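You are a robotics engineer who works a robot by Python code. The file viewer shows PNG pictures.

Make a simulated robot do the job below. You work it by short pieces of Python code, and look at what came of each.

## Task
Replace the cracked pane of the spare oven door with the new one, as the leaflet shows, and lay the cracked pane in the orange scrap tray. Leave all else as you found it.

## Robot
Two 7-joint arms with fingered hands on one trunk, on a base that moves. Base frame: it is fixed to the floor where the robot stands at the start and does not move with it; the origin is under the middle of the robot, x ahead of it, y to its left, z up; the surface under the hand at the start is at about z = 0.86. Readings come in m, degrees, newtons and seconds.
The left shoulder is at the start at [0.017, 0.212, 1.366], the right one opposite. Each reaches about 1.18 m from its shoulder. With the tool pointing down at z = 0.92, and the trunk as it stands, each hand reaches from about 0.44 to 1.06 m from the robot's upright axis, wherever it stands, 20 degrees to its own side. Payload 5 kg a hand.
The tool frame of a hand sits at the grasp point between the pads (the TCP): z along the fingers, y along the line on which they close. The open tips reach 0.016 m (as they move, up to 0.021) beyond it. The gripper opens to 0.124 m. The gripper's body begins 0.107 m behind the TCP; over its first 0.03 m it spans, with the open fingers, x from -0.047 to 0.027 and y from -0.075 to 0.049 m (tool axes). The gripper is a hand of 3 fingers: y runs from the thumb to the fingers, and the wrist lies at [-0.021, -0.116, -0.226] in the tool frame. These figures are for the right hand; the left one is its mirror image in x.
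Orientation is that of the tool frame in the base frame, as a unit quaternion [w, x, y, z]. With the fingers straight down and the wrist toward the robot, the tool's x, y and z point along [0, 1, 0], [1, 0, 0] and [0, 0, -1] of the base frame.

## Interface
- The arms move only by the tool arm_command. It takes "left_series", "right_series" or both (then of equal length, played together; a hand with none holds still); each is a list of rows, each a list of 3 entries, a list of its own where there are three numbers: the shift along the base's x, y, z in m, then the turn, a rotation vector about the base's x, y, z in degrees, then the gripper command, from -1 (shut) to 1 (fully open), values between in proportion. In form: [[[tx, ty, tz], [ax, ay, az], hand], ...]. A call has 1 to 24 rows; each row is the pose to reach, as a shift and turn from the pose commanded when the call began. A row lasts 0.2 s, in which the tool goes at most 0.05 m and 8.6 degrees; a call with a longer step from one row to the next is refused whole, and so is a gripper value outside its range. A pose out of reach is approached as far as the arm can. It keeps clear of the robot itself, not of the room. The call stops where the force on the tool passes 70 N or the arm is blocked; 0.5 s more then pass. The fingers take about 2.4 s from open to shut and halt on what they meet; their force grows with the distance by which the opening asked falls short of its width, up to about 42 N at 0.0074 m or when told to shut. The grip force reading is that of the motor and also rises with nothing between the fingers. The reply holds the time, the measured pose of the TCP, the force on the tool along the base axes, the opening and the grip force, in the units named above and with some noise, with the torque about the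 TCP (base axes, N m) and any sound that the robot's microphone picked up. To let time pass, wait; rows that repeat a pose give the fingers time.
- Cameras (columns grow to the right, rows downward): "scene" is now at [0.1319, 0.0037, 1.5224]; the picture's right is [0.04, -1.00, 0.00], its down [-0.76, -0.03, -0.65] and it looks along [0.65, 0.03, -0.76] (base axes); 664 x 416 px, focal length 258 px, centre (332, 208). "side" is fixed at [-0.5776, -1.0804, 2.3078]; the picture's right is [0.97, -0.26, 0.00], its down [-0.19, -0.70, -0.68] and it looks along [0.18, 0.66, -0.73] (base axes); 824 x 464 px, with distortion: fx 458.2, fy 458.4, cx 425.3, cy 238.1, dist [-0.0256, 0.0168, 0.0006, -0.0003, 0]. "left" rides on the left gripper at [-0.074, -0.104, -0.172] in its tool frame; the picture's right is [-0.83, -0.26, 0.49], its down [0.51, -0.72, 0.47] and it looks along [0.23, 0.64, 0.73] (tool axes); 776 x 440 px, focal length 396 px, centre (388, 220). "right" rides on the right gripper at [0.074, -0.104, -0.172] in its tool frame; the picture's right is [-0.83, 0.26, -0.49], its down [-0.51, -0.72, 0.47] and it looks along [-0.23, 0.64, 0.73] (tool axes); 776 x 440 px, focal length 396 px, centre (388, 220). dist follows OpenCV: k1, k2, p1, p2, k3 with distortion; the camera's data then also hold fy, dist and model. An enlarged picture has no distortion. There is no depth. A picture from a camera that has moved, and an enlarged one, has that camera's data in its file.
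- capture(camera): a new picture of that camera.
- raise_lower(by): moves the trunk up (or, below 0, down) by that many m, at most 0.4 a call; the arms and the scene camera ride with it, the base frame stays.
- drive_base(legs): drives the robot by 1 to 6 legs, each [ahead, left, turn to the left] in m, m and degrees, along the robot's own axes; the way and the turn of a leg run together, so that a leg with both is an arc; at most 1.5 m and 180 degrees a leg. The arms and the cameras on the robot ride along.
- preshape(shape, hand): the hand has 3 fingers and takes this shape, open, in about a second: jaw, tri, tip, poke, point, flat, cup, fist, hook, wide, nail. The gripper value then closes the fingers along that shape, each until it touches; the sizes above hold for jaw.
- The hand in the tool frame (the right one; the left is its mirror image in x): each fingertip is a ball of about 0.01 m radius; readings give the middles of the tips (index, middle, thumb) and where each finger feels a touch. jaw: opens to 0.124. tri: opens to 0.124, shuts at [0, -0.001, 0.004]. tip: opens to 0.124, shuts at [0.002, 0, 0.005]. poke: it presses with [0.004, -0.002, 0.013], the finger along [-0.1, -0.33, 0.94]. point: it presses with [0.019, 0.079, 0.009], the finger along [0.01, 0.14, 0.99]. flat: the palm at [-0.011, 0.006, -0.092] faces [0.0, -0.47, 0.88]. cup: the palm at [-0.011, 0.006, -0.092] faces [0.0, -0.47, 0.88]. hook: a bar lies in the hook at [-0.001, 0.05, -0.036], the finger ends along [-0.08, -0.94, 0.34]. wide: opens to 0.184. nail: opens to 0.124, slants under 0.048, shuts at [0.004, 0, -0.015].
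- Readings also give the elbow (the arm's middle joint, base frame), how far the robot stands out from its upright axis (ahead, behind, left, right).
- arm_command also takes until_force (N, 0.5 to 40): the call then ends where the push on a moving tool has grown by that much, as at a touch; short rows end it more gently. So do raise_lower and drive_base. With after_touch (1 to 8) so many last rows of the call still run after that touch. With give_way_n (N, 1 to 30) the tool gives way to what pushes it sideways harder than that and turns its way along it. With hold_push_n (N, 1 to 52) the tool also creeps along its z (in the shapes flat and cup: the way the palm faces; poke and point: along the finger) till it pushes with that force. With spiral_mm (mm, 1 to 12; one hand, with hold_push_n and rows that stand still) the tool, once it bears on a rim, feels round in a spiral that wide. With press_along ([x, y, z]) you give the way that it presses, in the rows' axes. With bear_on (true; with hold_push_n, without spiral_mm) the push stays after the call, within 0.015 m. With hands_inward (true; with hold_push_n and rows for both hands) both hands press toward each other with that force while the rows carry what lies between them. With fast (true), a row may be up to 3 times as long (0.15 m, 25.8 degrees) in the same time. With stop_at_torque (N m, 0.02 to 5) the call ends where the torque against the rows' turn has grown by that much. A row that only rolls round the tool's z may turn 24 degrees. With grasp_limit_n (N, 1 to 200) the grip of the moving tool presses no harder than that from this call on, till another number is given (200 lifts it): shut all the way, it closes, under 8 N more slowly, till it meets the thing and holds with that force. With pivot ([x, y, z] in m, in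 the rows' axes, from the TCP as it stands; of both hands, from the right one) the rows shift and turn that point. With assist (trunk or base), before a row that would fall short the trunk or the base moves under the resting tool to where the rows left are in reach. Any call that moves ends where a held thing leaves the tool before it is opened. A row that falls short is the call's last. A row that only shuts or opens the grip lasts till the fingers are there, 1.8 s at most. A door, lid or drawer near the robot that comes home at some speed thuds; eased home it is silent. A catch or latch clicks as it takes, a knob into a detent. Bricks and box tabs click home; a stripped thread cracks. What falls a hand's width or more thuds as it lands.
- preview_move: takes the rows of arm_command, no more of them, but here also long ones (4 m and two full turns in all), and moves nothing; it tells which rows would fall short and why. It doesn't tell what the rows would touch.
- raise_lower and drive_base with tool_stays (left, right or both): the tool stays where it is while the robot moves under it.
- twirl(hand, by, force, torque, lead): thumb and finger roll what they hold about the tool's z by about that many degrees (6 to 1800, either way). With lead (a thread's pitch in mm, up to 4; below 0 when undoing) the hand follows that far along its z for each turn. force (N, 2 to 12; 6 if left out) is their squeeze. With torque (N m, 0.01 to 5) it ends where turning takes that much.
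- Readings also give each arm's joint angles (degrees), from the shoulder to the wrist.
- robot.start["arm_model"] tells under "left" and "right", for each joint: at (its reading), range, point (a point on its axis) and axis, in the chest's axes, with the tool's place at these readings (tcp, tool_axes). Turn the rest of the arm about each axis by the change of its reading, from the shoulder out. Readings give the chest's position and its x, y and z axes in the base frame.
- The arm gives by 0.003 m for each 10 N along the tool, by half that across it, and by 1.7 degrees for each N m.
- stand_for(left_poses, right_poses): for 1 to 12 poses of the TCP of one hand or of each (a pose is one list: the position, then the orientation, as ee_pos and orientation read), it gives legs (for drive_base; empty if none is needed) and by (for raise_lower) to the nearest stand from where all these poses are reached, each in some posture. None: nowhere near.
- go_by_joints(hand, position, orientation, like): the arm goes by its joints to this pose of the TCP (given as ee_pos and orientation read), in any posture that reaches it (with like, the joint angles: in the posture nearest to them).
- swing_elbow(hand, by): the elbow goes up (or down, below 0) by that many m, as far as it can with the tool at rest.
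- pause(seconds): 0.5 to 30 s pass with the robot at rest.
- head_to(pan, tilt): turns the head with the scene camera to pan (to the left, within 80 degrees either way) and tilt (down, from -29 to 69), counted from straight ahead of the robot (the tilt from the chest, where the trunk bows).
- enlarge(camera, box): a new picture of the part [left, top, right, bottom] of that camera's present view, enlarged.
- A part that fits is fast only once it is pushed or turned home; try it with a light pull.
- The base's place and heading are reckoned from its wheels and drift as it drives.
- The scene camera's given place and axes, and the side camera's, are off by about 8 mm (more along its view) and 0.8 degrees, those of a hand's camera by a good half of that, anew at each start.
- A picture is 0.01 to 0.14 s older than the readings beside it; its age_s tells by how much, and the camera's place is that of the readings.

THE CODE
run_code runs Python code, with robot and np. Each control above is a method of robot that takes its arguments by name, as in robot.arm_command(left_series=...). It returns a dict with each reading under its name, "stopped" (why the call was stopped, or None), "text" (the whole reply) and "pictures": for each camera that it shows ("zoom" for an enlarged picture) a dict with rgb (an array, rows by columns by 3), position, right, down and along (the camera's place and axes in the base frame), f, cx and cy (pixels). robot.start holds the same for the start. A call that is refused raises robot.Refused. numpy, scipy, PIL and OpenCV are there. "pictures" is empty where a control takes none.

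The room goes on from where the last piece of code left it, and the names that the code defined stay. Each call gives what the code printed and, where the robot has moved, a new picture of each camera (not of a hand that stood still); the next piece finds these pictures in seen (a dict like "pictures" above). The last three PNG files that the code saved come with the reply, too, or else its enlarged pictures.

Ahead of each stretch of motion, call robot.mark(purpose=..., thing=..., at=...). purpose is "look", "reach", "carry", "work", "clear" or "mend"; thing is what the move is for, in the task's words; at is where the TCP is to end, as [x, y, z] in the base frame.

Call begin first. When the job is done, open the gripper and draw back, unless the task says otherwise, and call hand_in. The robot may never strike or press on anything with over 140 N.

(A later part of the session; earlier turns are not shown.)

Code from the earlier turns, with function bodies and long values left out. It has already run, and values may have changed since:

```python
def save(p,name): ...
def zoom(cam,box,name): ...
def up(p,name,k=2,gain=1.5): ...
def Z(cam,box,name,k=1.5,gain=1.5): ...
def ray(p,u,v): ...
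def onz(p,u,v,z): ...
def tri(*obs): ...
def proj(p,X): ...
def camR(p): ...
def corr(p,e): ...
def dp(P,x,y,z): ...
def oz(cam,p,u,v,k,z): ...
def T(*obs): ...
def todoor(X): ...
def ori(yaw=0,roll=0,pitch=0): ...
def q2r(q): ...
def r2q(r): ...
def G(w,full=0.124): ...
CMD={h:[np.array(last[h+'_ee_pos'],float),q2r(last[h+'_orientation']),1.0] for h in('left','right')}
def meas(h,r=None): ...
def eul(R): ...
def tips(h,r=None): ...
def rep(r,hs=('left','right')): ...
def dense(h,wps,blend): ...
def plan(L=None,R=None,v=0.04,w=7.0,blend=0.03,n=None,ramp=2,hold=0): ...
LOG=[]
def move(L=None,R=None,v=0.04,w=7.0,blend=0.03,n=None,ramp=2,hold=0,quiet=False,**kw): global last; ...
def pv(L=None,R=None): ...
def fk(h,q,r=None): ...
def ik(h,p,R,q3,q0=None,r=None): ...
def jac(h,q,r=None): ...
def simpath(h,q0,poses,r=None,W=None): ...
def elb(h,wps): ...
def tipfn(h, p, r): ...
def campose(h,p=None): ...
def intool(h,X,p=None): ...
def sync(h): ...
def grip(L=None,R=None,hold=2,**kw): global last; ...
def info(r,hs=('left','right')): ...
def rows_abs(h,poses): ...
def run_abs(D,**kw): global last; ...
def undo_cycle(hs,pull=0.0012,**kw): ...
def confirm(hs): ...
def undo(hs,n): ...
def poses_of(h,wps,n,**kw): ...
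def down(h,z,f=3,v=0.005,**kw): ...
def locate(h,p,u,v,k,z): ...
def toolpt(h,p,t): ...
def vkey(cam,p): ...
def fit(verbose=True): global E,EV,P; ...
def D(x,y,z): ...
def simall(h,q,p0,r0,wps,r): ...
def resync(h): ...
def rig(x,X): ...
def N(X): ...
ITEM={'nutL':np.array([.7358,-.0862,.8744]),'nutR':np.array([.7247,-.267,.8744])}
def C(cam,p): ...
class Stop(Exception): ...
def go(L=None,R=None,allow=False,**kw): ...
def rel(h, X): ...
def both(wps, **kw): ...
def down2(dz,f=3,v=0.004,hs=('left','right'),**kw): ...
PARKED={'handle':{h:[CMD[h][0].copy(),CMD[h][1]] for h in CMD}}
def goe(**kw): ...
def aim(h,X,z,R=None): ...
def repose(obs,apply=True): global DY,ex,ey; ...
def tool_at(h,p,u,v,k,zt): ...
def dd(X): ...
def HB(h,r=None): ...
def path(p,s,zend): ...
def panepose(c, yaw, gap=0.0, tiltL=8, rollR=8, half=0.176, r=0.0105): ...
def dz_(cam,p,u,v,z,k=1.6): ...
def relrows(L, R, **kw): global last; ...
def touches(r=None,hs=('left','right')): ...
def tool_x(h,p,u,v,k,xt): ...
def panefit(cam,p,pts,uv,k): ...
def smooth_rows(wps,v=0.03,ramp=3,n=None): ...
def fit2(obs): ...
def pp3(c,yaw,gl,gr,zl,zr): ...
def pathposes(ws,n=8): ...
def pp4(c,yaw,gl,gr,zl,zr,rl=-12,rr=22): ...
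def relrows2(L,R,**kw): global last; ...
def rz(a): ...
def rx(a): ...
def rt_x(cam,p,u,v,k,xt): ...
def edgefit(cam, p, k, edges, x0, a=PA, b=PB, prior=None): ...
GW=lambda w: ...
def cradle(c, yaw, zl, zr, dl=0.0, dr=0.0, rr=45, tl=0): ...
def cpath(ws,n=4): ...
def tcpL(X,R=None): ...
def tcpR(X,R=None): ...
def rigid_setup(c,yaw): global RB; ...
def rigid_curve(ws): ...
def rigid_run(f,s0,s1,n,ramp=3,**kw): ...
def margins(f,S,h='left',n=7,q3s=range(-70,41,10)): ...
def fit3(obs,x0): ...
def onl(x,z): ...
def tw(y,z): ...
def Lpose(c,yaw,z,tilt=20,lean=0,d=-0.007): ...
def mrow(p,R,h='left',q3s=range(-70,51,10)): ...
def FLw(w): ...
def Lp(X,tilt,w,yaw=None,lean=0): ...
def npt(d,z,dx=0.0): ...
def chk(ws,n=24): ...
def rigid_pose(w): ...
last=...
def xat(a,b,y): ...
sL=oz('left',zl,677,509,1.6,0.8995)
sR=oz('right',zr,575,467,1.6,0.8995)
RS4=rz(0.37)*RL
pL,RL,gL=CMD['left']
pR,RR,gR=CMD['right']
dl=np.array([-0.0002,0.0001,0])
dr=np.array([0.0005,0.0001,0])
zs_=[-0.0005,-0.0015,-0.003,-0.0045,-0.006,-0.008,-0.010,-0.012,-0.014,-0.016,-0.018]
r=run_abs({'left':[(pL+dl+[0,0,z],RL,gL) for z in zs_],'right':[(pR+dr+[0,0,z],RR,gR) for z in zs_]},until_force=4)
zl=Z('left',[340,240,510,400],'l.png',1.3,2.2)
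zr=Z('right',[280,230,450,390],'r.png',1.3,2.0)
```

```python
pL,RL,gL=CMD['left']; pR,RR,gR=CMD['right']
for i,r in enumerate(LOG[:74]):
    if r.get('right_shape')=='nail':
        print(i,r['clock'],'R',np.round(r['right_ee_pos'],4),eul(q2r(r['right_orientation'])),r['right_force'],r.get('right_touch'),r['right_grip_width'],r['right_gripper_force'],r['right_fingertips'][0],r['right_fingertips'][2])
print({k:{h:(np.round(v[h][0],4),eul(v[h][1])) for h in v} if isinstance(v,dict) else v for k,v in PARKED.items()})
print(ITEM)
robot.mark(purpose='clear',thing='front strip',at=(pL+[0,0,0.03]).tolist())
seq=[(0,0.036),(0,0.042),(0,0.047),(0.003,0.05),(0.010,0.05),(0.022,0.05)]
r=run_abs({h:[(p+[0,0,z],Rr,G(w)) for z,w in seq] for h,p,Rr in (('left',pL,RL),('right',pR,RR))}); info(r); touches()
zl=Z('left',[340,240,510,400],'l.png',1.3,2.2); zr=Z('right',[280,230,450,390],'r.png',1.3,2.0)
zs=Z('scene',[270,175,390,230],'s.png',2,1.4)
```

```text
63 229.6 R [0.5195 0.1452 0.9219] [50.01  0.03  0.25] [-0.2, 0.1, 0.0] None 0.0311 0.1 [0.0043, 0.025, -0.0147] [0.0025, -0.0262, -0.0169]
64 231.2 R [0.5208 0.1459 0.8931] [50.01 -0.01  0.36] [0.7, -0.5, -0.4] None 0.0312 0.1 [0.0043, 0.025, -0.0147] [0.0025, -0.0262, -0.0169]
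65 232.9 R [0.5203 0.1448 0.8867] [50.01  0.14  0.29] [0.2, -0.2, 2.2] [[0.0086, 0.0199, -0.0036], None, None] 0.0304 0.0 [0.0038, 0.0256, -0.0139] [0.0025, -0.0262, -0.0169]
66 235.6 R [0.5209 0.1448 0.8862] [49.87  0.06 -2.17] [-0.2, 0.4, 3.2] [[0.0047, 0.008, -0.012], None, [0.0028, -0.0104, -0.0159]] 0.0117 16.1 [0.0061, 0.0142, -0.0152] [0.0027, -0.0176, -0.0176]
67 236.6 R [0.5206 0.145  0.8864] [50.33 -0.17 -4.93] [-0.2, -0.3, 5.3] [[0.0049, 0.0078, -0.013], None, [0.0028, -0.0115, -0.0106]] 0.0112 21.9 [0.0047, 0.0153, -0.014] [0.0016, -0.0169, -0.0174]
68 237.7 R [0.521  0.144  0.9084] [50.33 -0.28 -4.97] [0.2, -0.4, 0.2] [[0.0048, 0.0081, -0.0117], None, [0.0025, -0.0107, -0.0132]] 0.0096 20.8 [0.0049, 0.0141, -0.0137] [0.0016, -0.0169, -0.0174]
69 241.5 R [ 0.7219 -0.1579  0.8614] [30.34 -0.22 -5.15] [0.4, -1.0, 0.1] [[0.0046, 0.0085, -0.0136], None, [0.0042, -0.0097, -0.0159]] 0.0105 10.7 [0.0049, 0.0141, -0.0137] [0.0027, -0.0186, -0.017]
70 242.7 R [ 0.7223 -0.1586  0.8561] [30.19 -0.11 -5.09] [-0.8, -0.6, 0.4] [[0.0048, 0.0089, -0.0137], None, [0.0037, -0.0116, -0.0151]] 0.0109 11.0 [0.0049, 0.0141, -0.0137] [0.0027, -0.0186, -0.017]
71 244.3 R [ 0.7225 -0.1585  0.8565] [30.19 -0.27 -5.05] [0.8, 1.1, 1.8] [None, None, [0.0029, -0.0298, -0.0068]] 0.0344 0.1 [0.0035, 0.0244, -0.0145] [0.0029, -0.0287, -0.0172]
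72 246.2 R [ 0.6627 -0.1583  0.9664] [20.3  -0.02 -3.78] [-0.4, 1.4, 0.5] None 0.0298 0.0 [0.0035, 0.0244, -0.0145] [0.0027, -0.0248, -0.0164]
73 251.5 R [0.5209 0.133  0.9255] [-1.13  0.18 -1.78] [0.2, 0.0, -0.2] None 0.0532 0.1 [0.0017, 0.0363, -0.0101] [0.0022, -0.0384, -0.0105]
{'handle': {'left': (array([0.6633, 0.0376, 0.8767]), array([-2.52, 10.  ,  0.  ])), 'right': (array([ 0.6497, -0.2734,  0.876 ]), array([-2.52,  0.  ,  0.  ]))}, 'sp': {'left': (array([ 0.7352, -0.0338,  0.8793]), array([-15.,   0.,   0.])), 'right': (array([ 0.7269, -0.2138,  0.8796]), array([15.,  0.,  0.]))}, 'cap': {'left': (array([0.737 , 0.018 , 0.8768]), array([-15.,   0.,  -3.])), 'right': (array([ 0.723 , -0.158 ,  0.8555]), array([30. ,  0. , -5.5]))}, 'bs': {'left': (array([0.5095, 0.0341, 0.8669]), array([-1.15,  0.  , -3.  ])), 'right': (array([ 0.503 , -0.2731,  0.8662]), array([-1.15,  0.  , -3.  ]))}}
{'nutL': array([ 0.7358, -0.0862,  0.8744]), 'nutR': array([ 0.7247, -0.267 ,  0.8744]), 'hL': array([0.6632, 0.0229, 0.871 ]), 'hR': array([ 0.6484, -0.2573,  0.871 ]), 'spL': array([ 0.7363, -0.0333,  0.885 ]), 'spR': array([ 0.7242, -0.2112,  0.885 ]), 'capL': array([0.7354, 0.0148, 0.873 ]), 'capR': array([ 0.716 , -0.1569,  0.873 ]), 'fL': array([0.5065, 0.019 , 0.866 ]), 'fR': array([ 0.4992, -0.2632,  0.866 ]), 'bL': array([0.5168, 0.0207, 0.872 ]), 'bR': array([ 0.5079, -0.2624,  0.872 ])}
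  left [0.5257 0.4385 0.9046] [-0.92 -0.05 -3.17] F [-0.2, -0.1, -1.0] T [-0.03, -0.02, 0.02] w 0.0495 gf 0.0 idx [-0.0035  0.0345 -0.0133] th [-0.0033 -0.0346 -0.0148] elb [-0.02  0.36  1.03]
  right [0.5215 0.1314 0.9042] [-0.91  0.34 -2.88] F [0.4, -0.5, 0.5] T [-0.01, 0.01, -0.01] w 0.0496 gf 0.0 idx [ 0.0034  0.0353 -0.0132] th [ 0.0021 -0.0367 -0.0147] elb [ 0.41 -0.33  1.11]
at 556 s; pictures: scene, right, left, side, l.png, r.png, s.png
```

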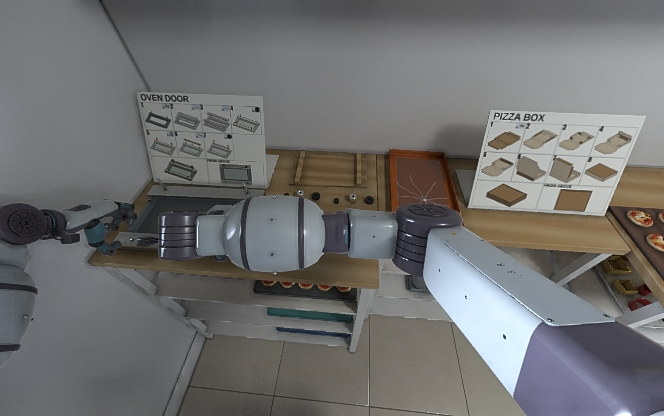

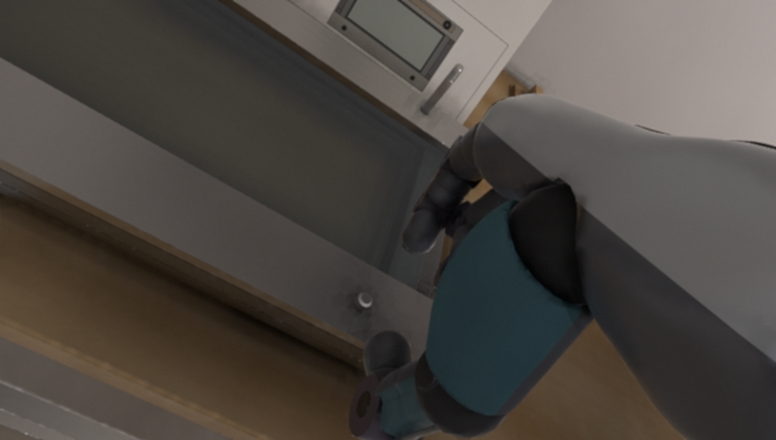

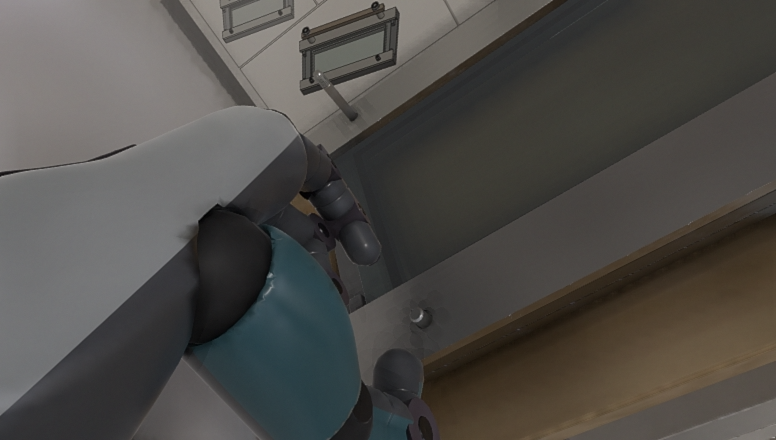

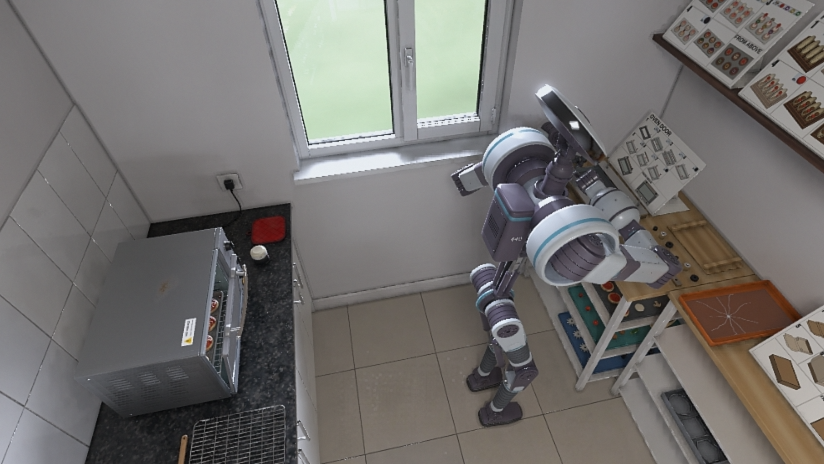

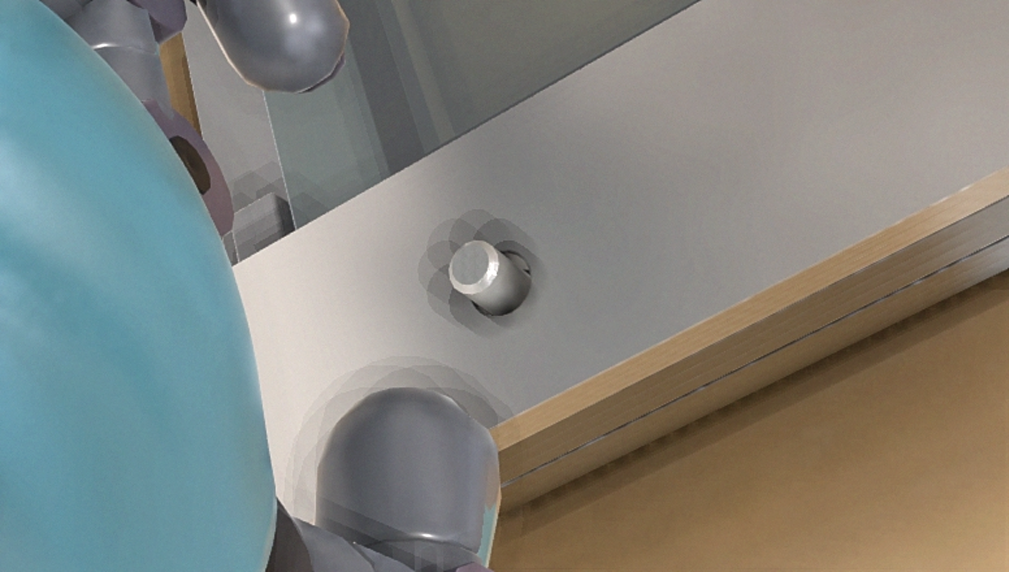

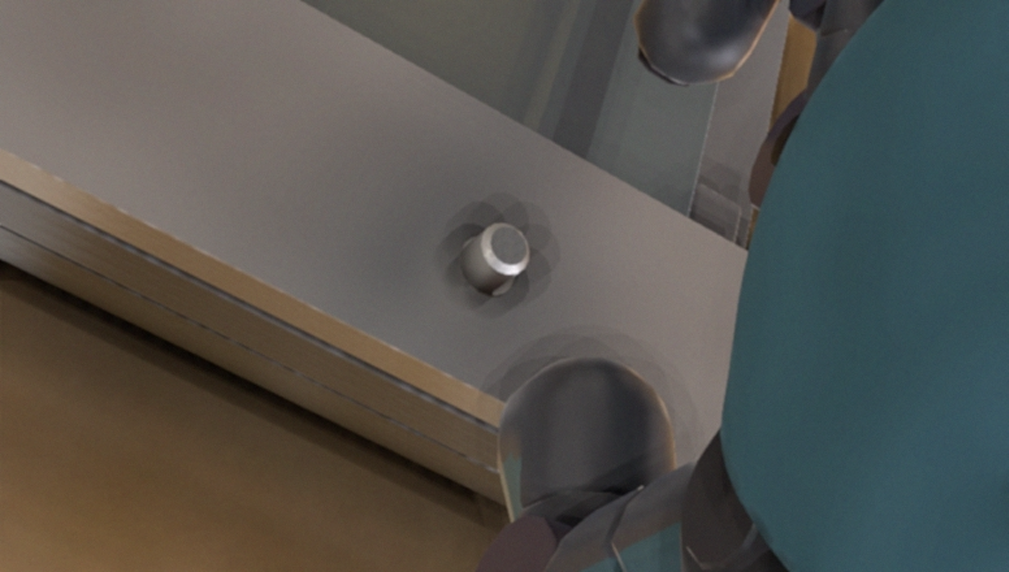

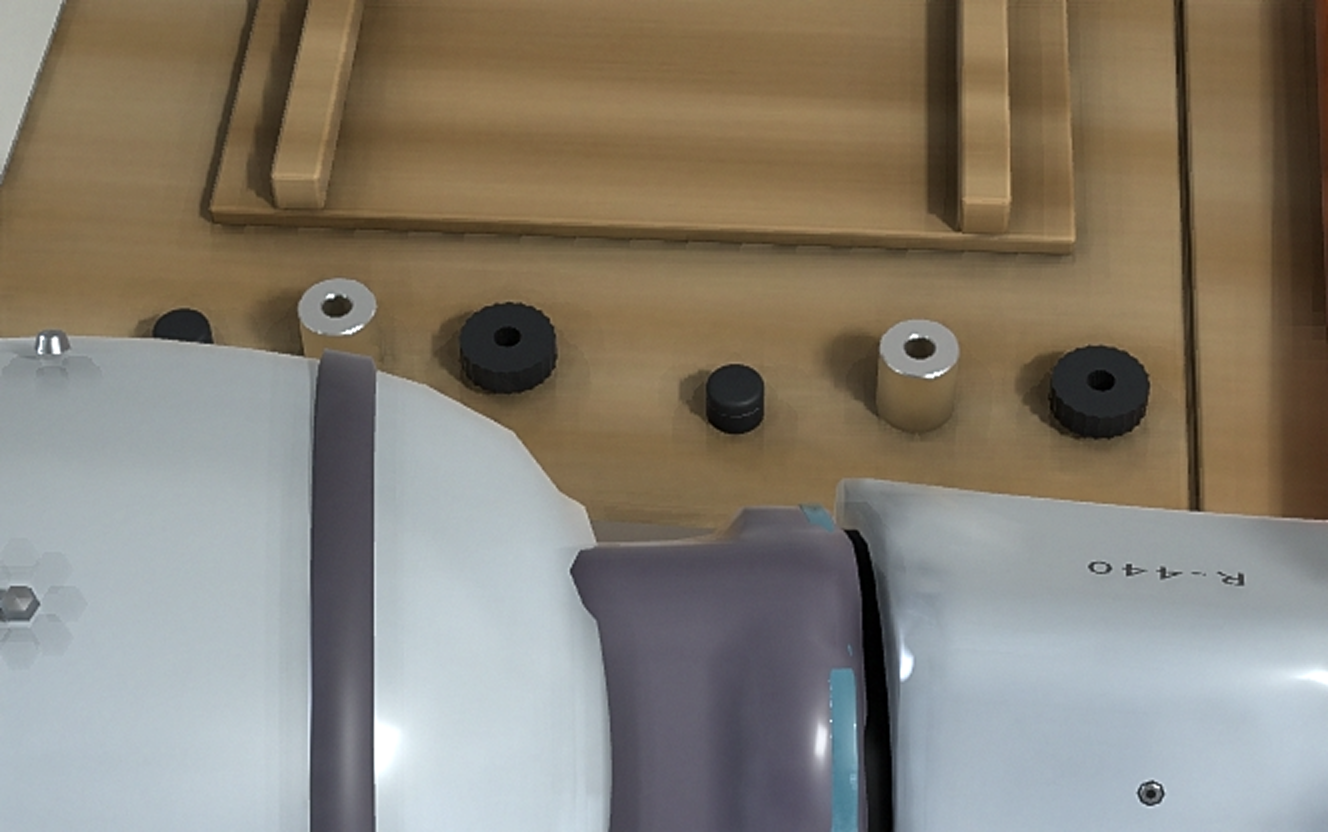

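```python
ref=oz('scene',zs,337,306,2,0.885); off=ITEM['spL']-ref; print('scene offset',off.round(4))
print('batten',oz('scene',zs,272,178,2,0.882)+off,oz('scene',zs,327,180,2,0.882)+off,'board',oz('scene',zs,210,210,2,0.868)+off,'capL',oz('scene',zs,182,328,2,0.873)+off,'capR',oz('scene',zs,735,386,2,0.873)+off,'spR',oz('scene',zs,919,347,2,0.885)+off)
PN={'left':np.array([-0.0035,-0.0013,-0.013]),'right':np.array([0.0035,-0.0013,-0.013])}
RCL=ori(-15,0,-5); RCR=ori(22,0,-5)
def over(h,X,R,z): return np.r_[(np.array(X)-R.apply(PN[h]))[:2],z]
tl=over('left',ITEM['capL'],RCL,0.884); tr=over('right',[0.718,-0.157,0.873],RCR,0.884)
pL,RL,gL=CMD['left']; pR,RR,gR=CMD['right']
Lw=[(pL+[0.004,-0.01,0.025],RL,gL),(np.array([0.63,0.17,0.95]),ori(-8,0,-4),G(0.04)),(tl+[-0.008,0.008,0.03],RCL,G(0.033)),(tl,RCL,G(0.033))]
Rw=[(pR+[0.004,-0.01,0.025],RR,gR),(np.array([0.62,-0.07,0.95]),ori(12,0,-4),G(0.04)),(tr+[-0.008,0.003,0.03],RCR,G(0.033)),(tr,RCR,G(0.033))]
pv(L=Lw,R=Rw); elb('left',Lw)
```

```text
scene offset [0.0019 0.0018 0.    ]
batten [ 0.7946 -0.0047  0.882 ] [ 0.7944 -0.0225  0.882 ] board [0.7935 0.0169 0.868 ] capL [0.7364 0.0161 0.873 ] capR [ 0.719  -0.1555  0.873 ] spR [ 0.7262 -0.2106  0.885 ]
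every row is in reach
left fingertips at the last pose, as now bent (base frame): [[0.77, 0.006, 0.901], [0.733, 0.032, 0.942], [0.703, 0.024, 0.897]]
right fingertips at the last pose, as now bent (base frame): [[0.751, -0.143, 0.901], [0.718, -0.174, 0.941], [0.686, -0.171, 0.897]]
   left [ -2.  42.  27. 105.  52. -68. -10.] elbow [-0.019  0.364  1.026] wrist [0.4   0.457 1.136]
   left [ -1.  43.  27. 106.  52. -69.  -9.] elbow [-0.016  0.367  1.029] wrist [0.402 0.452 1.149]
   left [  7.  40.  13. 113.  43. -73.   1.] elbow [0.036 0.344 1.007] wrist [0.452 0.331 1.158]
   left [ 18.  34.  -1. 115.  34. -77.   7.] elbow [0.11  0.3   0.984] wrist [0.503 0.209 1.167]
   left [ 25.  29.  -9. 109.  29. -76.   7.] elbow [0.163 0.258 0.974] wrist [0.554 0.145 1.148]
   left [ 32.  23. -16. 101.  26. -73.   5.] elbow [0.212 0.21  0.971] wrist [0.606 0.081 1.129]
   left [ 31.  23. -16. 100.  25. -71.   5.] elbow [0.211 0.205 0.968] wrist [0.61  0.077 1.114]
   left [ 31.  22. -17.  98.  25. -70.   5.] elbow [0.211 0.2   0.965] wrist [0.614 0.073 1.099]
at 556 s; pictures: scene, side
```

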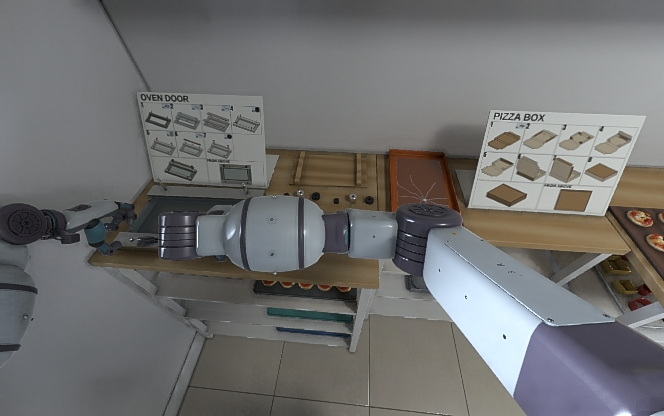

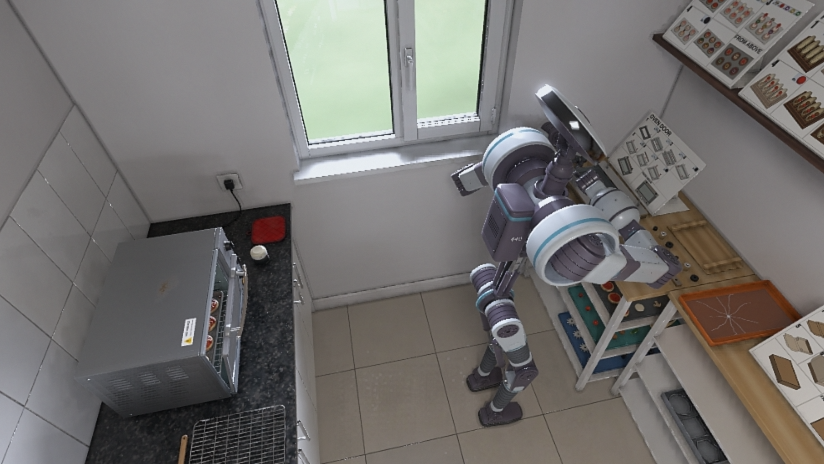

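```python
robot.mark(purpose='reach',thing='black caps',at=tl.tolist())
r=goe(L=Lw,R=Rw,v=[0.02,0.04,0.035,0.015],blend=0.015)
zl=Z('left',[330,220,500,400],'l.png',1.5,2.2); zr=Z('right',[290,210,460,390],'r.png',1.5,2.0)
for h in ('left','right'): print(h,CMD[h][0],meas(h)[0],campose(h)[0])
```

```text
left [0.7394 0.0175 0.8856] [-15.31  -0.01  -5.24] F [0.2, 1.1, -0.7] T [0.04, 0.02, 0.01] w 0.0327 gf 0.1 idx [-0.0034  0.0255 -0.0137] th [-0.0036 -0.0282 -0.016 ] elb [0.21 0.2  0.96]
  right [ 0.7203 -0.1603  0.8845] [22.07  0.3  -4.85] F [-0.8, -0.1, 0.2] T [0.0, -0.02, -0.03] w 0.034 gf 0.0 idx [ 0.004   0.0255 -0.0147] th [ 0.0029 -0.0267 -0.0168] elb [ 0.4  -0.62  1.18]
left [0.7387 0.0176 0.884 ] [0.7383 0.0172 0.8852] [0.7394 0.0175 0.8856]
right [ 0.7216 -0.1593  0.884 ] [ 0.7215 -0.1597  0.8855] [ 0.7203 -0.1603  0.8845]
at 560 s; pictures: scene, right, left, side, l.png, r.png
```

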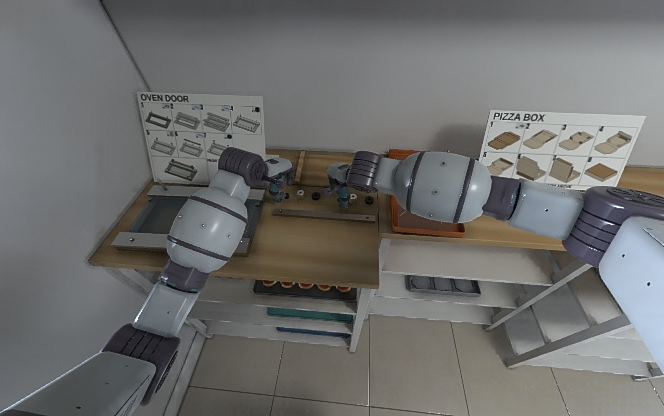

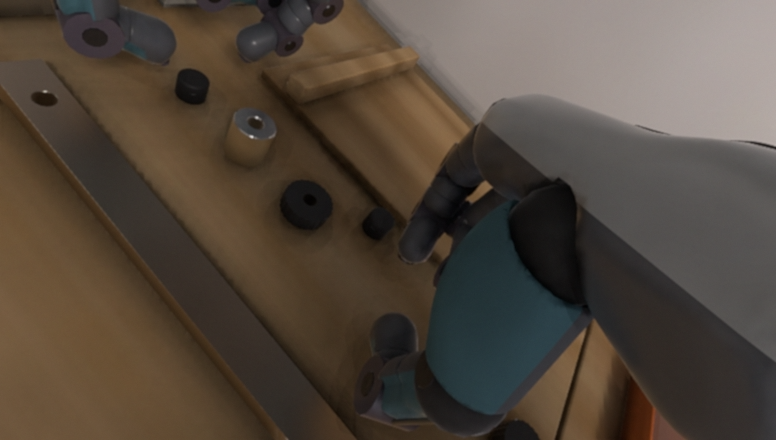

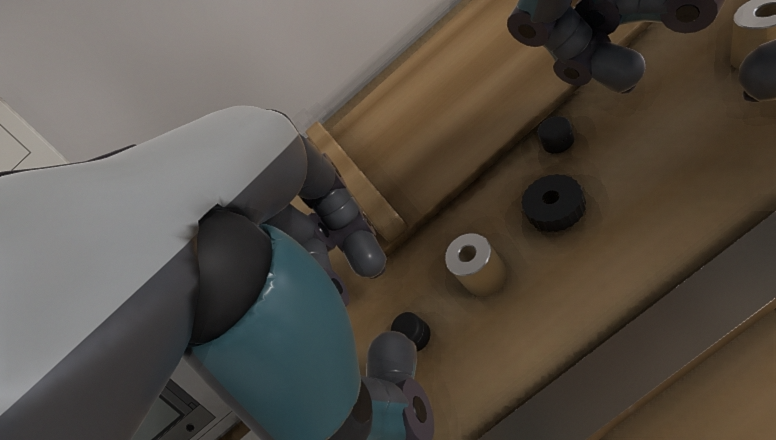

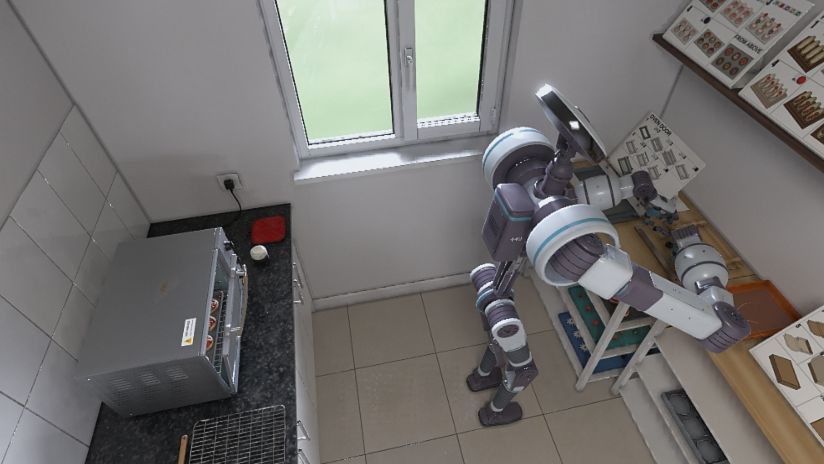

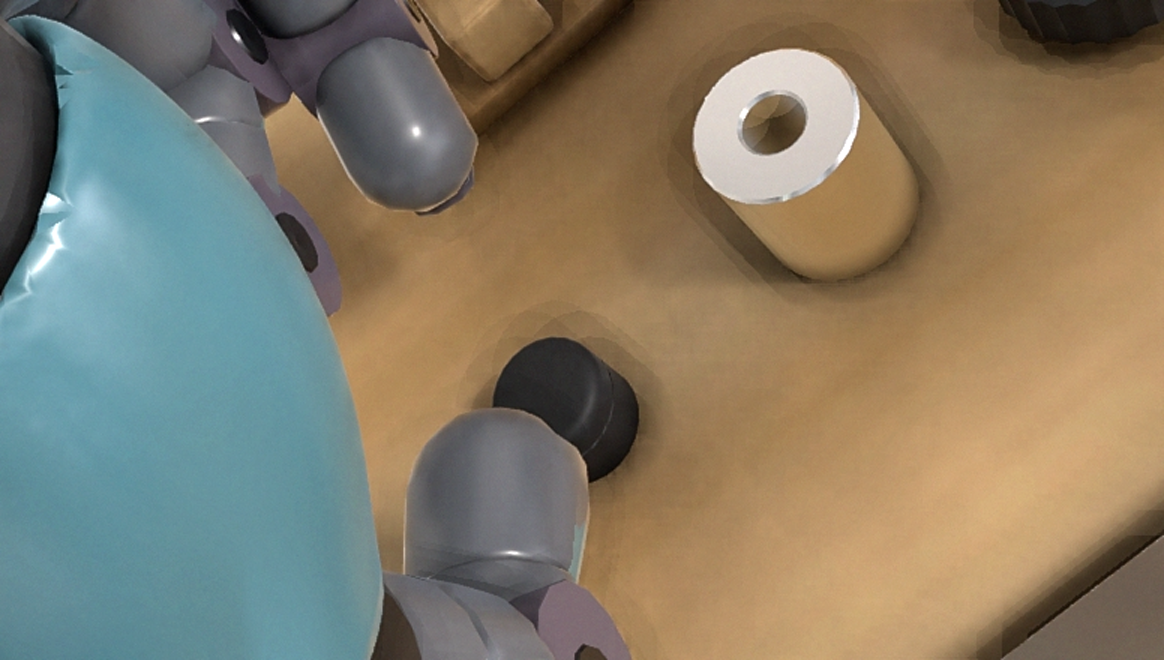

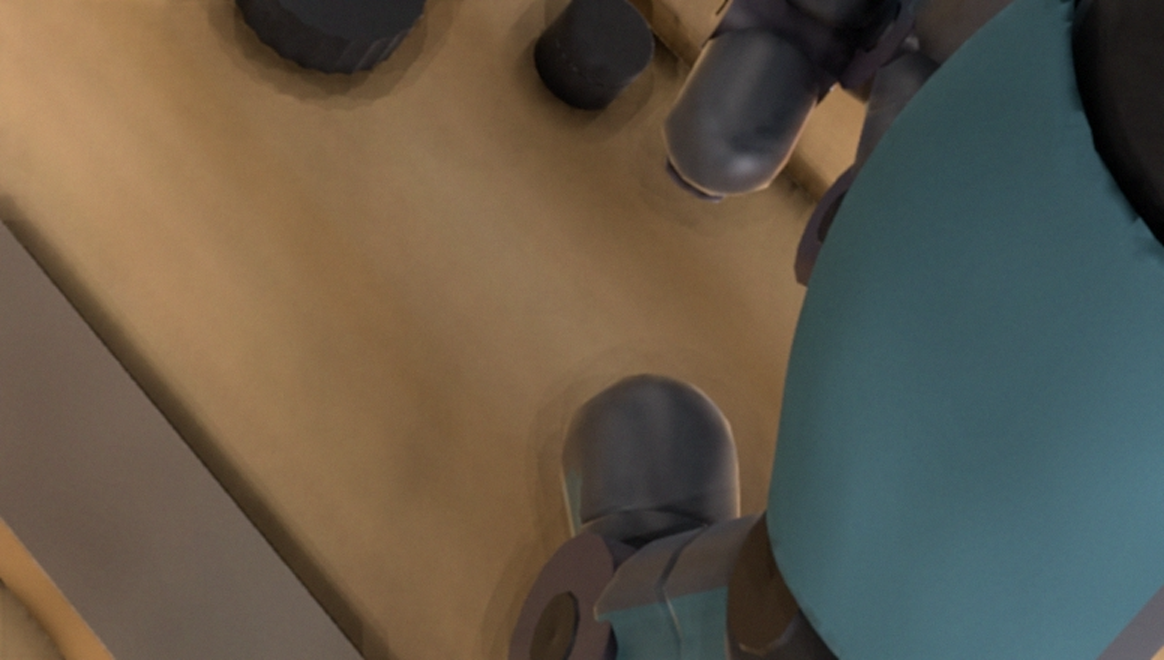

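```python
print(last['text'][-400:]); print(len(LOG),[ (r['clock'],r['stopped']) for r in LOG[-3:]])
zr2=Z('right',[270,170,430,270],'r.png',1.5,2.4); zl2=Z('left',[500,80,640,180],'l.png',1.5,2.6)
zs=Z('scene',[270,175,390,230],'s.png',1.8,1.4)
```

```text
he tool's z of: [190.0, -80.0]
right joints allow a turn about the tool's z of: [140.0, -40.0]
trunk travel left (down, up): [-0.552, 0.011]
robot x, y, heading: [0.0033, -0.1825, -0.0]
stands out: [0.809, 0.26, 0.465, 0.509]
chest position: [-0.0058, -0.1812, 1.3727]
chest axes: [[0.9861, -0.0023, -0.1661], [0.0024, 1.0, 0.0], [0.1661, -0.0004, 0.9861]]
head pan, tilt: [2.5, 49.5]
stops so far: 1
174 [(553.8, "stopped in row 11 (right hand): the force on the tool changed by as much as was asked; the commanded pose now lies on the row's line, as far along as the tool got"), (556.2, None), (560.4, None)]
at 560 s; pictures: r.png, l.png, s.png
```

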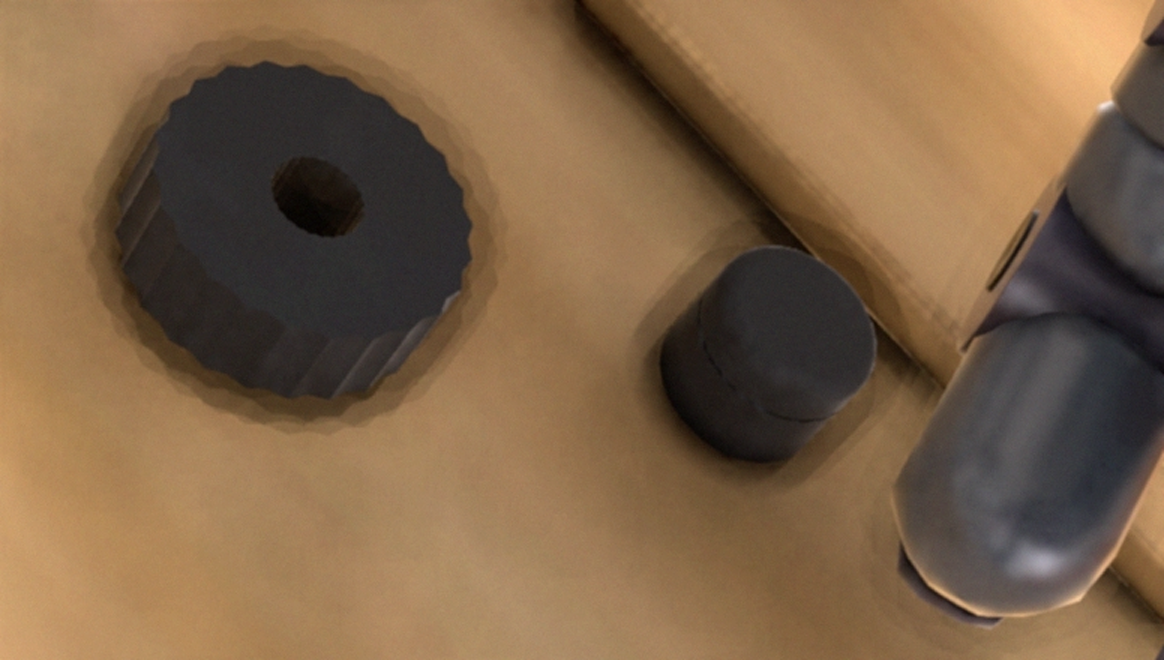

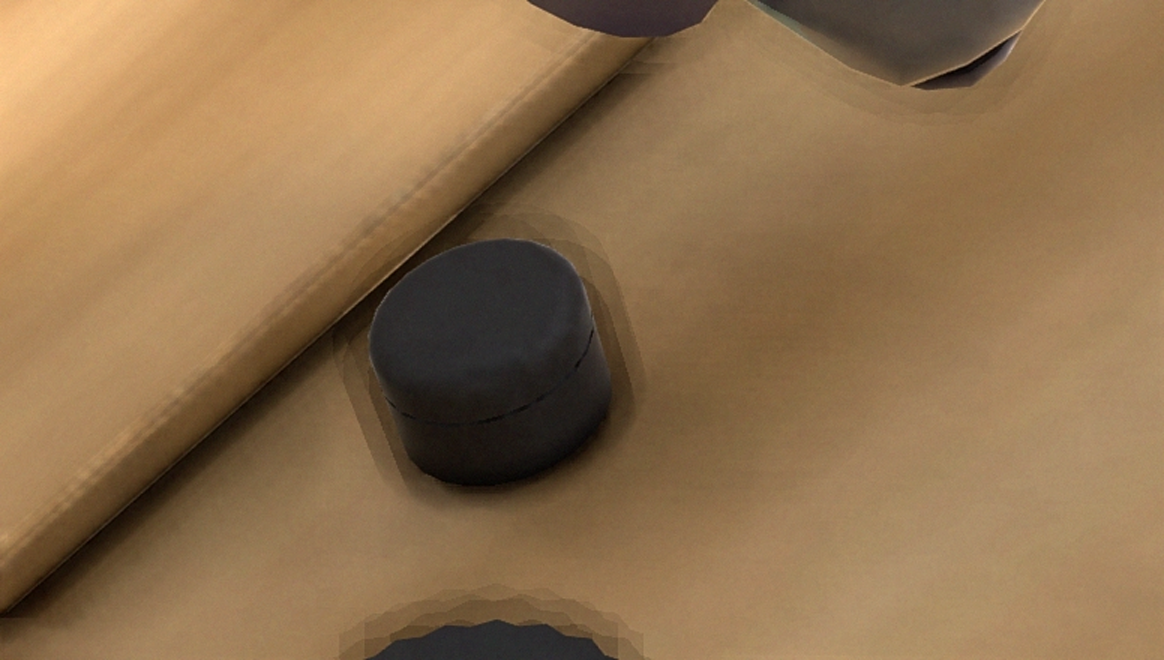

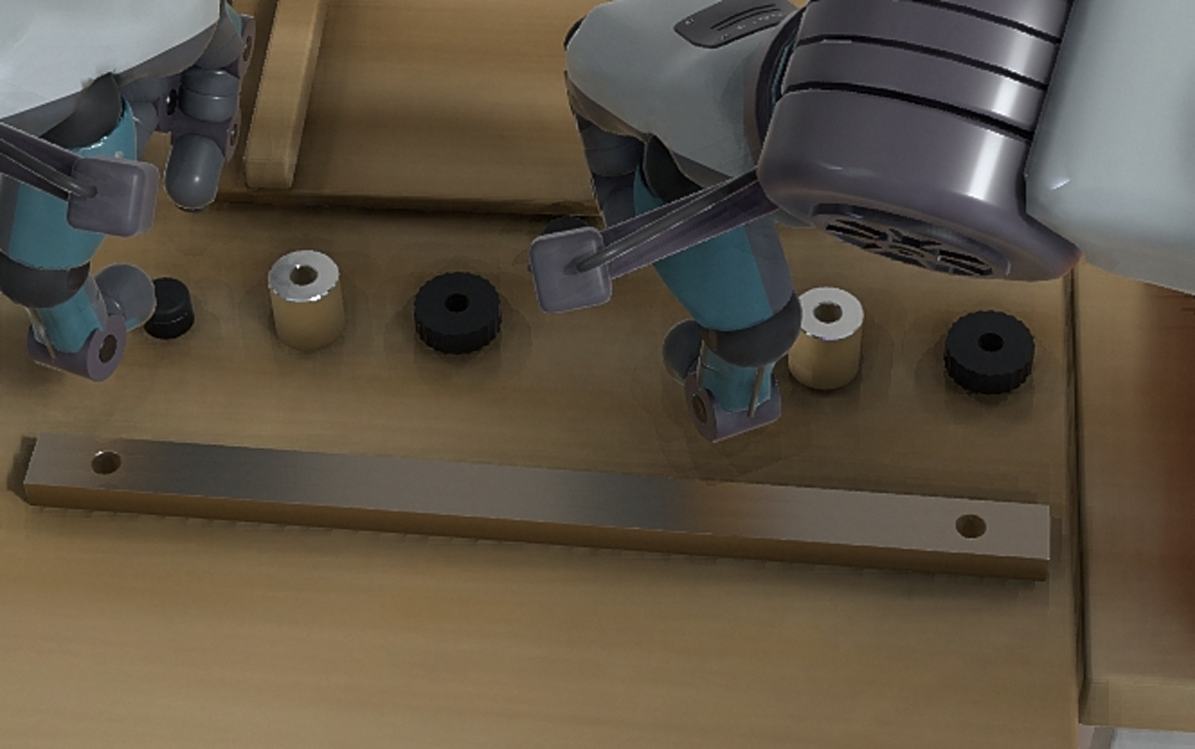

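```python
cR=oz('right',zr2,797,322,1.5,0.873); cR2=oz('left',zl2,478,310,1.5,0.873); print('capR',cR,cR2, T(('right',zr2,797,322,1.5),('left',zl2,478,310,1.5)))
print('board foot',oz('right',zr2,578,5,1.5,0.86),oz('right',zr2,940,392,1.5,0.86),'top edge',oz('right',zr2,612,0,1.5,0.866),oz('right',zr2,960,350,1.5,0.866))
print('board foot L',oz('left',zl2,5,612,1.5,0.86),oz('left',zl2,655,42,1.5,0.86), 'top',oz('left',zl2,0,555,1.5,0.866),oz('left',zl2,600,35,1.5,0.866))
print('nutL',oz('right',zr2,317,195,1.5,0.8744))
cL=oz('left',zl,546,393,1.5,0.873); print('capL',cL, 'spL',oz('left',zl,773,122,1.5,0.885))
# replay of the planned rows: lowest commanded point of the right hand
```

```text
capR [ 0.7684 -0.1224  0.873 ] [ 0.771  -0.1216  0.873 ] (array([ 0.7718, -0.1223,  0.8709]), [0.0008, 0.0008])
board foot [ 0.7919 -0.0797  0.86  ] [ 0.7908 -0.1368  0.86  ] top edge [ 0.7896 -0.083   0.866 ] [ 0.791  -0.1351  0.866 ]
board foot L [ 0.7944 -0.0793  0.86  ] [ 0.7931 -0.1616  0.86  ] top [ 0.7948 -0.0818  0.866 ] [ 0.7929 -0.156   0.866 ]
nutL [ 0.7337 -0.0868  0.8744]
capL [0.7361 0.0157 0.873 ] spL [ 0.7363 -0.034   0.885 ]
at 560 s; pictures: none, as the robot has not moved
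```

```python
sv={h:list(CMD[h]) for h in CMD}
CMD['left']=[pL,RL,gL]; CMD['right']=[pR,RR,gR]
out,_=plan(Lw,Rw,[0.02,0.04,0.035,0.015],7.0,0.015,None,2,0)
for a,b in zip(out['left_series'],out['right_series']): print((pL+a[0]).round(3),round((a[2]+1)*0.062,4),(pR+b[0]).round(3),np.round(b[1],1),round((b[2]+1)*0.062,4))
for h in sv: CMD[h]=sv[h]
print(LOG[-2]['right_joint angles'],LOG[-1]['right_joint angles'])
```

```text
[0.526 0.437 0.911] 0.05 [0.522 0.129 0.911] [-0.  0.  0.] 0.05
[0.528 0.432 0.922] 0.05 [0.524 0.124 0.922] [-0.  0.  0.] 0.05
[0.534 0.416 0.931] 0.0497 [0.531 0.11  0.931] [ 0.  -0.   0.4] 0.0497
[0.547 0.381 0.933] 0.0482 [0.542 0.086 0.934] [ 0.  -0.2  2.3] 0.0482
[0.561 0.346 0.936] 0.0468 [0.555 0.06  0.937] [ 0.  -0.3  4.1] 0.0468
[0.575 0.311 0.939] 0.0455 [0.568 0.034 0.939] [ 0.  -0.5  5.8] 0.0455
[0.588 0.276 0.942] 0.0441 [0.581 0.008 0.942] [ 0.1 -0.6  7.5] 0.0441
[0.602 0.241 0.944] 0.0427 [ 0.594 -0.017  0.945] [ 0.1 -0.7  9.3] 0.0427
[0.616 0.206 0.947] 0.0414 [ 0.607 -0.043  0.947] [ 0.1 -0.9 11. ] 0.0414
[0.63  0.171 0.949] 0.0399 [ 0.62  -0.068  0.949] [ 0.1 -1.  12.9] 0.0399
[0.648 0.144 0.944] 0.0388 [ 0.637 -0.085  0.944] [ 0.1 -1.2 14.6] 0.0388
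[0.666 0.118 0.937] 0.0375 [ 0.654 -0.101  0.937] [ 0.2 -1.4 16.4] 0.0375
[0.685 0.091 0.93 ] 0.0362 [ 0.671 -0.117  0.93 ] [ 0.2 -1.5 18.2] 0.0362
[0.703 0.065 0.924] 0.0349 [ 0.688 -0.133  0.924] [ 0.3 -1.7 20.1] 0.0349
[0.722 0.038 0.917] 0.0336 [ 0.704 -0.147  0.918] [ 0.3 -1.9 21.9] 0.0336
[0.731 0.026 0.909] 0.033 [ 0.713 -0.155  0.909] [ 0.4 -2.  22.8] 0.033
[0.735 0.021 0.897] 0.033 [ 0.718 -0.158  0.897] [ 0.4 -2.  22.8] 0.033
[0.737 0.019 0.888] 0.033 [ 0.72  -0.159  0.888] [ 0.4 -2.  22.8] 0.033
[0.739 0.018 0.884] 0.033 [ 0.722 -0.159  0.884] [ 0.4 -2.  22.8] 0.033
[66.8, -3.4, -90.0, 94.7, 17.5, -98.0, 93.2] [73.2, 31.4, -87.6, 96.0, 31.4, -53.7, 57.9]
at 560 s; pictures: none, as the robot has not moved
```

```python
tl=over('left',rel('left',cL),RCL,0.862); print(tl)
robot.mark(purpose='reach',thing='left black cap',at=[tl[0],tl[1],0.855])
r=goe(L=[(tl,RCL,CMD['left'][2])],v=0.008,ramp=1)
r=down2(0.011,f=2.0,v=0.002,hs=('left',)); touches(hs=('left',))
r=grip(L=-1.0,hold_push_n=2,grasp_limit_n=12); info(r,('left',)); touches(hs=('left',))
zl=Z('left',[330,240,460,370],'l.png',1.5,2.6)
print(CMD['left'][0],meas('left')[0],campose('left')[0])
```

```text
[0.7386 0.0185 0.862 ]
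  left [0.7389 0.0186 0.8618] [-15.37  -0.04  -5.18] F [0.9, 0.7, 0.4] T [-0.02, -0.02, 0.01] w 0.0327 gf 0.0 idx [-0.0034  0.0255 -0.0137] th [-0.0036 -0.0282 -0.016 ] elb [0.21 0.2  0.96]
down: stopped in row 6 (left hand): the force on the tool changed by as much as w
  left [0.7385 0.0179 0.8549] [-15.27  -0.1   -5.17] F [-0.7, -0.8, 0.3] T [-0.02, 0.02, 0.04] w 0.0327 gf 0.0 idx [-0.0034  0.0255 -0.0137] th [-0.0026 -0.0273 -0.0161] elb [0.2  0.2  0.96]
   > left_touch: [-, -, [-0.0025, -0.028, -0.0058]]
   left touch [0.711  0.0239 0.8594] offset [  0.2   0.  -10.3] elev -88.7
  left [0.7391 0.018  0.8544] [-15.28  -0.03  -5.22] F [-0.24, -0.2, 2.85] T [-0.01, 0.03, -0.04] w 0.0112 gf 12.0 idx [-0.0064  0.0132 -0.0152] th [-0.0037 -0.0191 -0.0176] elb [0.2  0.2  0.96]
   > left_touch: [[-0.0052, 0.0063, -0.0151], -, [-0.003, -0.0108, -0.0141]]
   left touch [0.7426 0.0114 0.8718] offset [-6.3  3.  -0.7] elev -6.0
   left touch [0.7268 0.018  0.8693] offset [ 8.5 -1.6 -2.7] elev -17.6
[0.7386 0.0185 0.8555] [0.7392 0.0177 0.8562] [0.7391 0.018  0.8544]
at 566 s; pictures: scene, left, side, l.png
```

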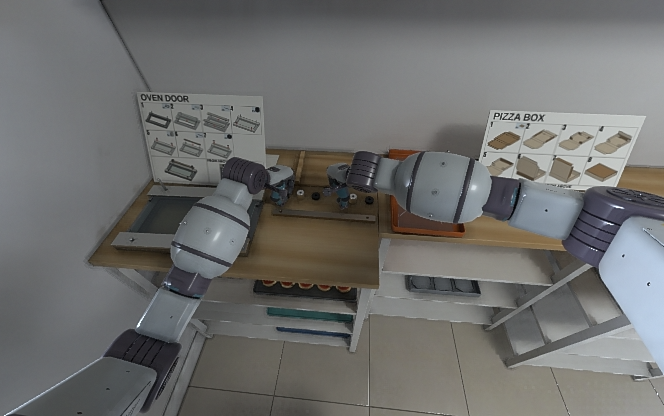

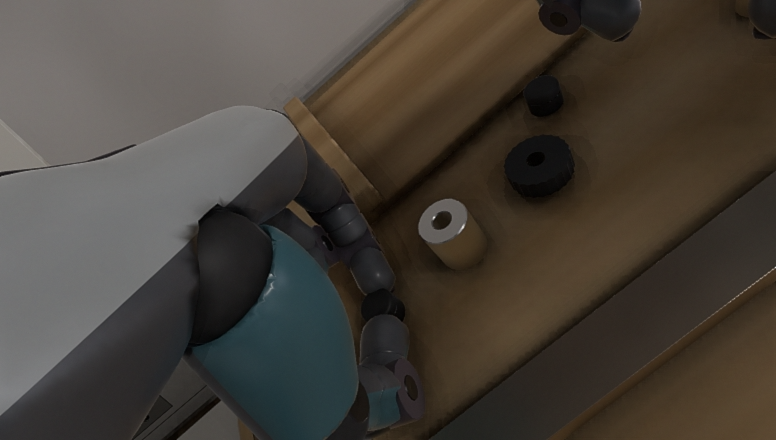

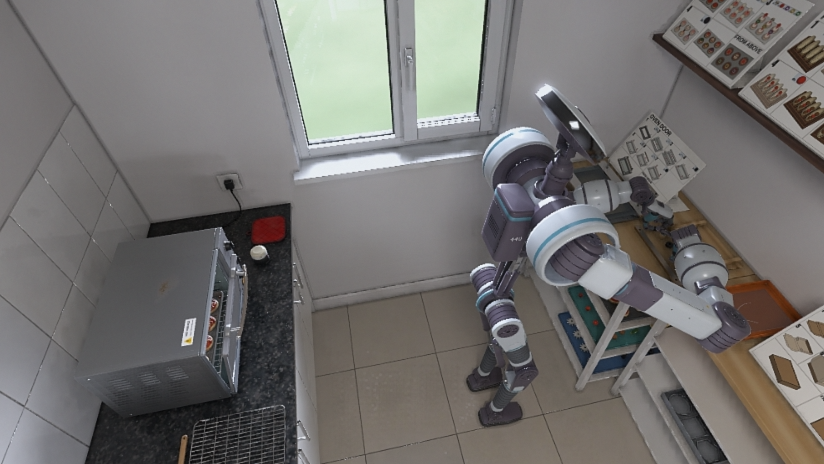

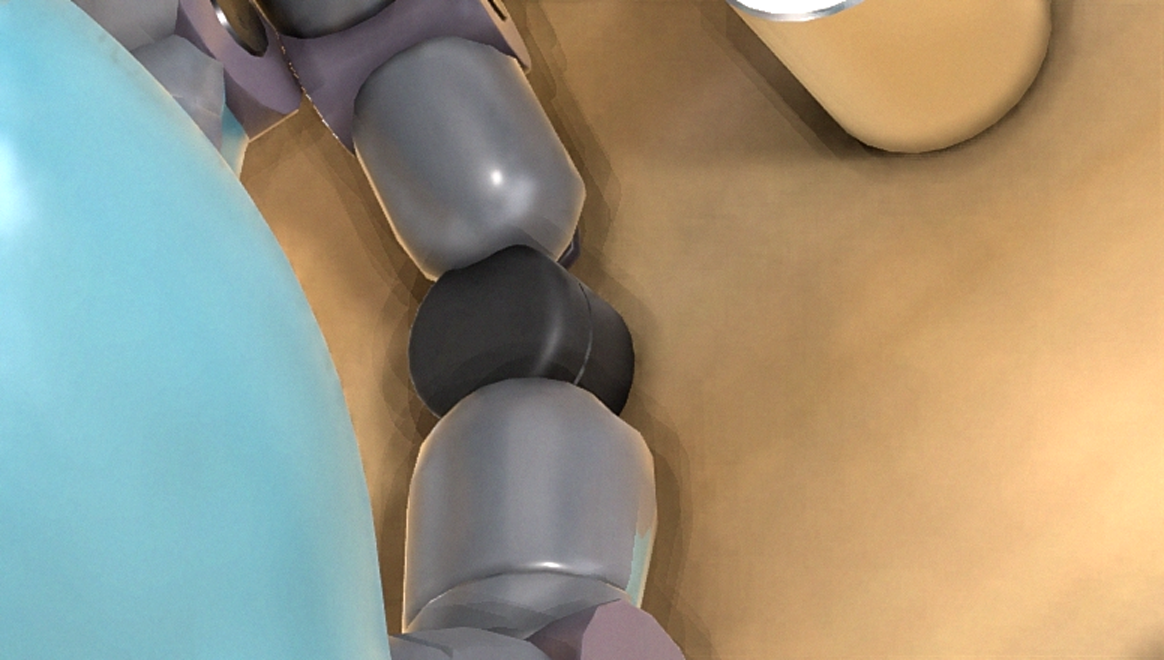

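```python
ctop=oz('left',zl,486,333,1.5,0.873); capT={'left':intool('left',ctop,zl)}; print('cap top in tool',capT['left'].round(4))
CMD['left'][0][2]=campose('left')[0][2]
pL,RL,gL=CMD['left']; pR,RR,gR=CMD['right']
PINL=np.array([0.5215,0.4255,0.899]); PINR=np.array([0.5158,0.1455,0.899])
RDL=ori(8,0,-5); RCR=ori(65,0,-5)
tl=over('left',PINL+[-0.012,0.008,0],RDL,0.903); tr=over('right',rel('right',cR),RCR,0.884)
Lw=[(pL+[0,0,0.022],RL,gL),(pL+[-0.035,0.02,0.065],RL,gL),(np.array([0.585,0.22,0.935]),ori(-2,0,-5),gL),(tl,RDL,gL)]
Rw=[(pR+[0,0,0.002],RR,gR),(pR+[0.004,0.002,0.012],ori(27,0,-5),gR),(tr+[-0.015,-0.012,0.012],ori(50,0,-5),gR),(tr,RCR,gR)]
pv(L=Lw,R=Rw); elb('left',Lw)
```

```text
cap top in tool [-0.004  -0.0025 -0.0189]
every row is in reach
left fingertips at the last pose, as now bent (base frame): [[0.524, 0.432, 0.919], [0.501, 0.448, 0.974], [0.492, 0.431, 0.919]]
right fingertips at the last pose, as now bent (base frame): [[0.78, -0.097, 0.902], [0.781, -0.135, 0.941], [0.759, -0.146, 0.9]]
   left [ 30.  21. -16.  96.  24. -68.   4.] elbow [0.205 0.196 0.961] wrist [0.614 0.074 1.08 ]
   left [ 31.  22. -16.  97.  25. -69.   4.] elbow [0.208 0.197 0.963] wrist [0.614 0.074 1.091]
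   left [ 29.  23. -15. 101.  26. -72.   5.] elbow [0.198 0.21  0.964] wrist [0.596 0.084 1.113]
   left [ 28.  25. -14. 105.  27. -74.   6.] elbow [0.189 0.223 0.967] wrist [0.579 0.094 1.134]
   left [ 19.  31.  -5. 113.  29. -75.   9.] elbow [0.119 0.275 0.97 ] wrist [0.514 0.17  1.142]
   left [  9.  36.   6. 118.  33. -74.  10.] elbow [0.045 0.315 0.985] wrist [0.451 0.246 1.15 ]
   left [  0.  39.  18. 115.  39. -69.   6.] elbow [-0.012  0.341  1.005] wrist [0.412 0.343 1.134]
   left [ -6.  41.  28. 108.  45. -64.   0.] elbow [-0.05   0.356  1.023] wrist [0.375 0.44  1.118]
at 566 s; pictures: scene, side
```

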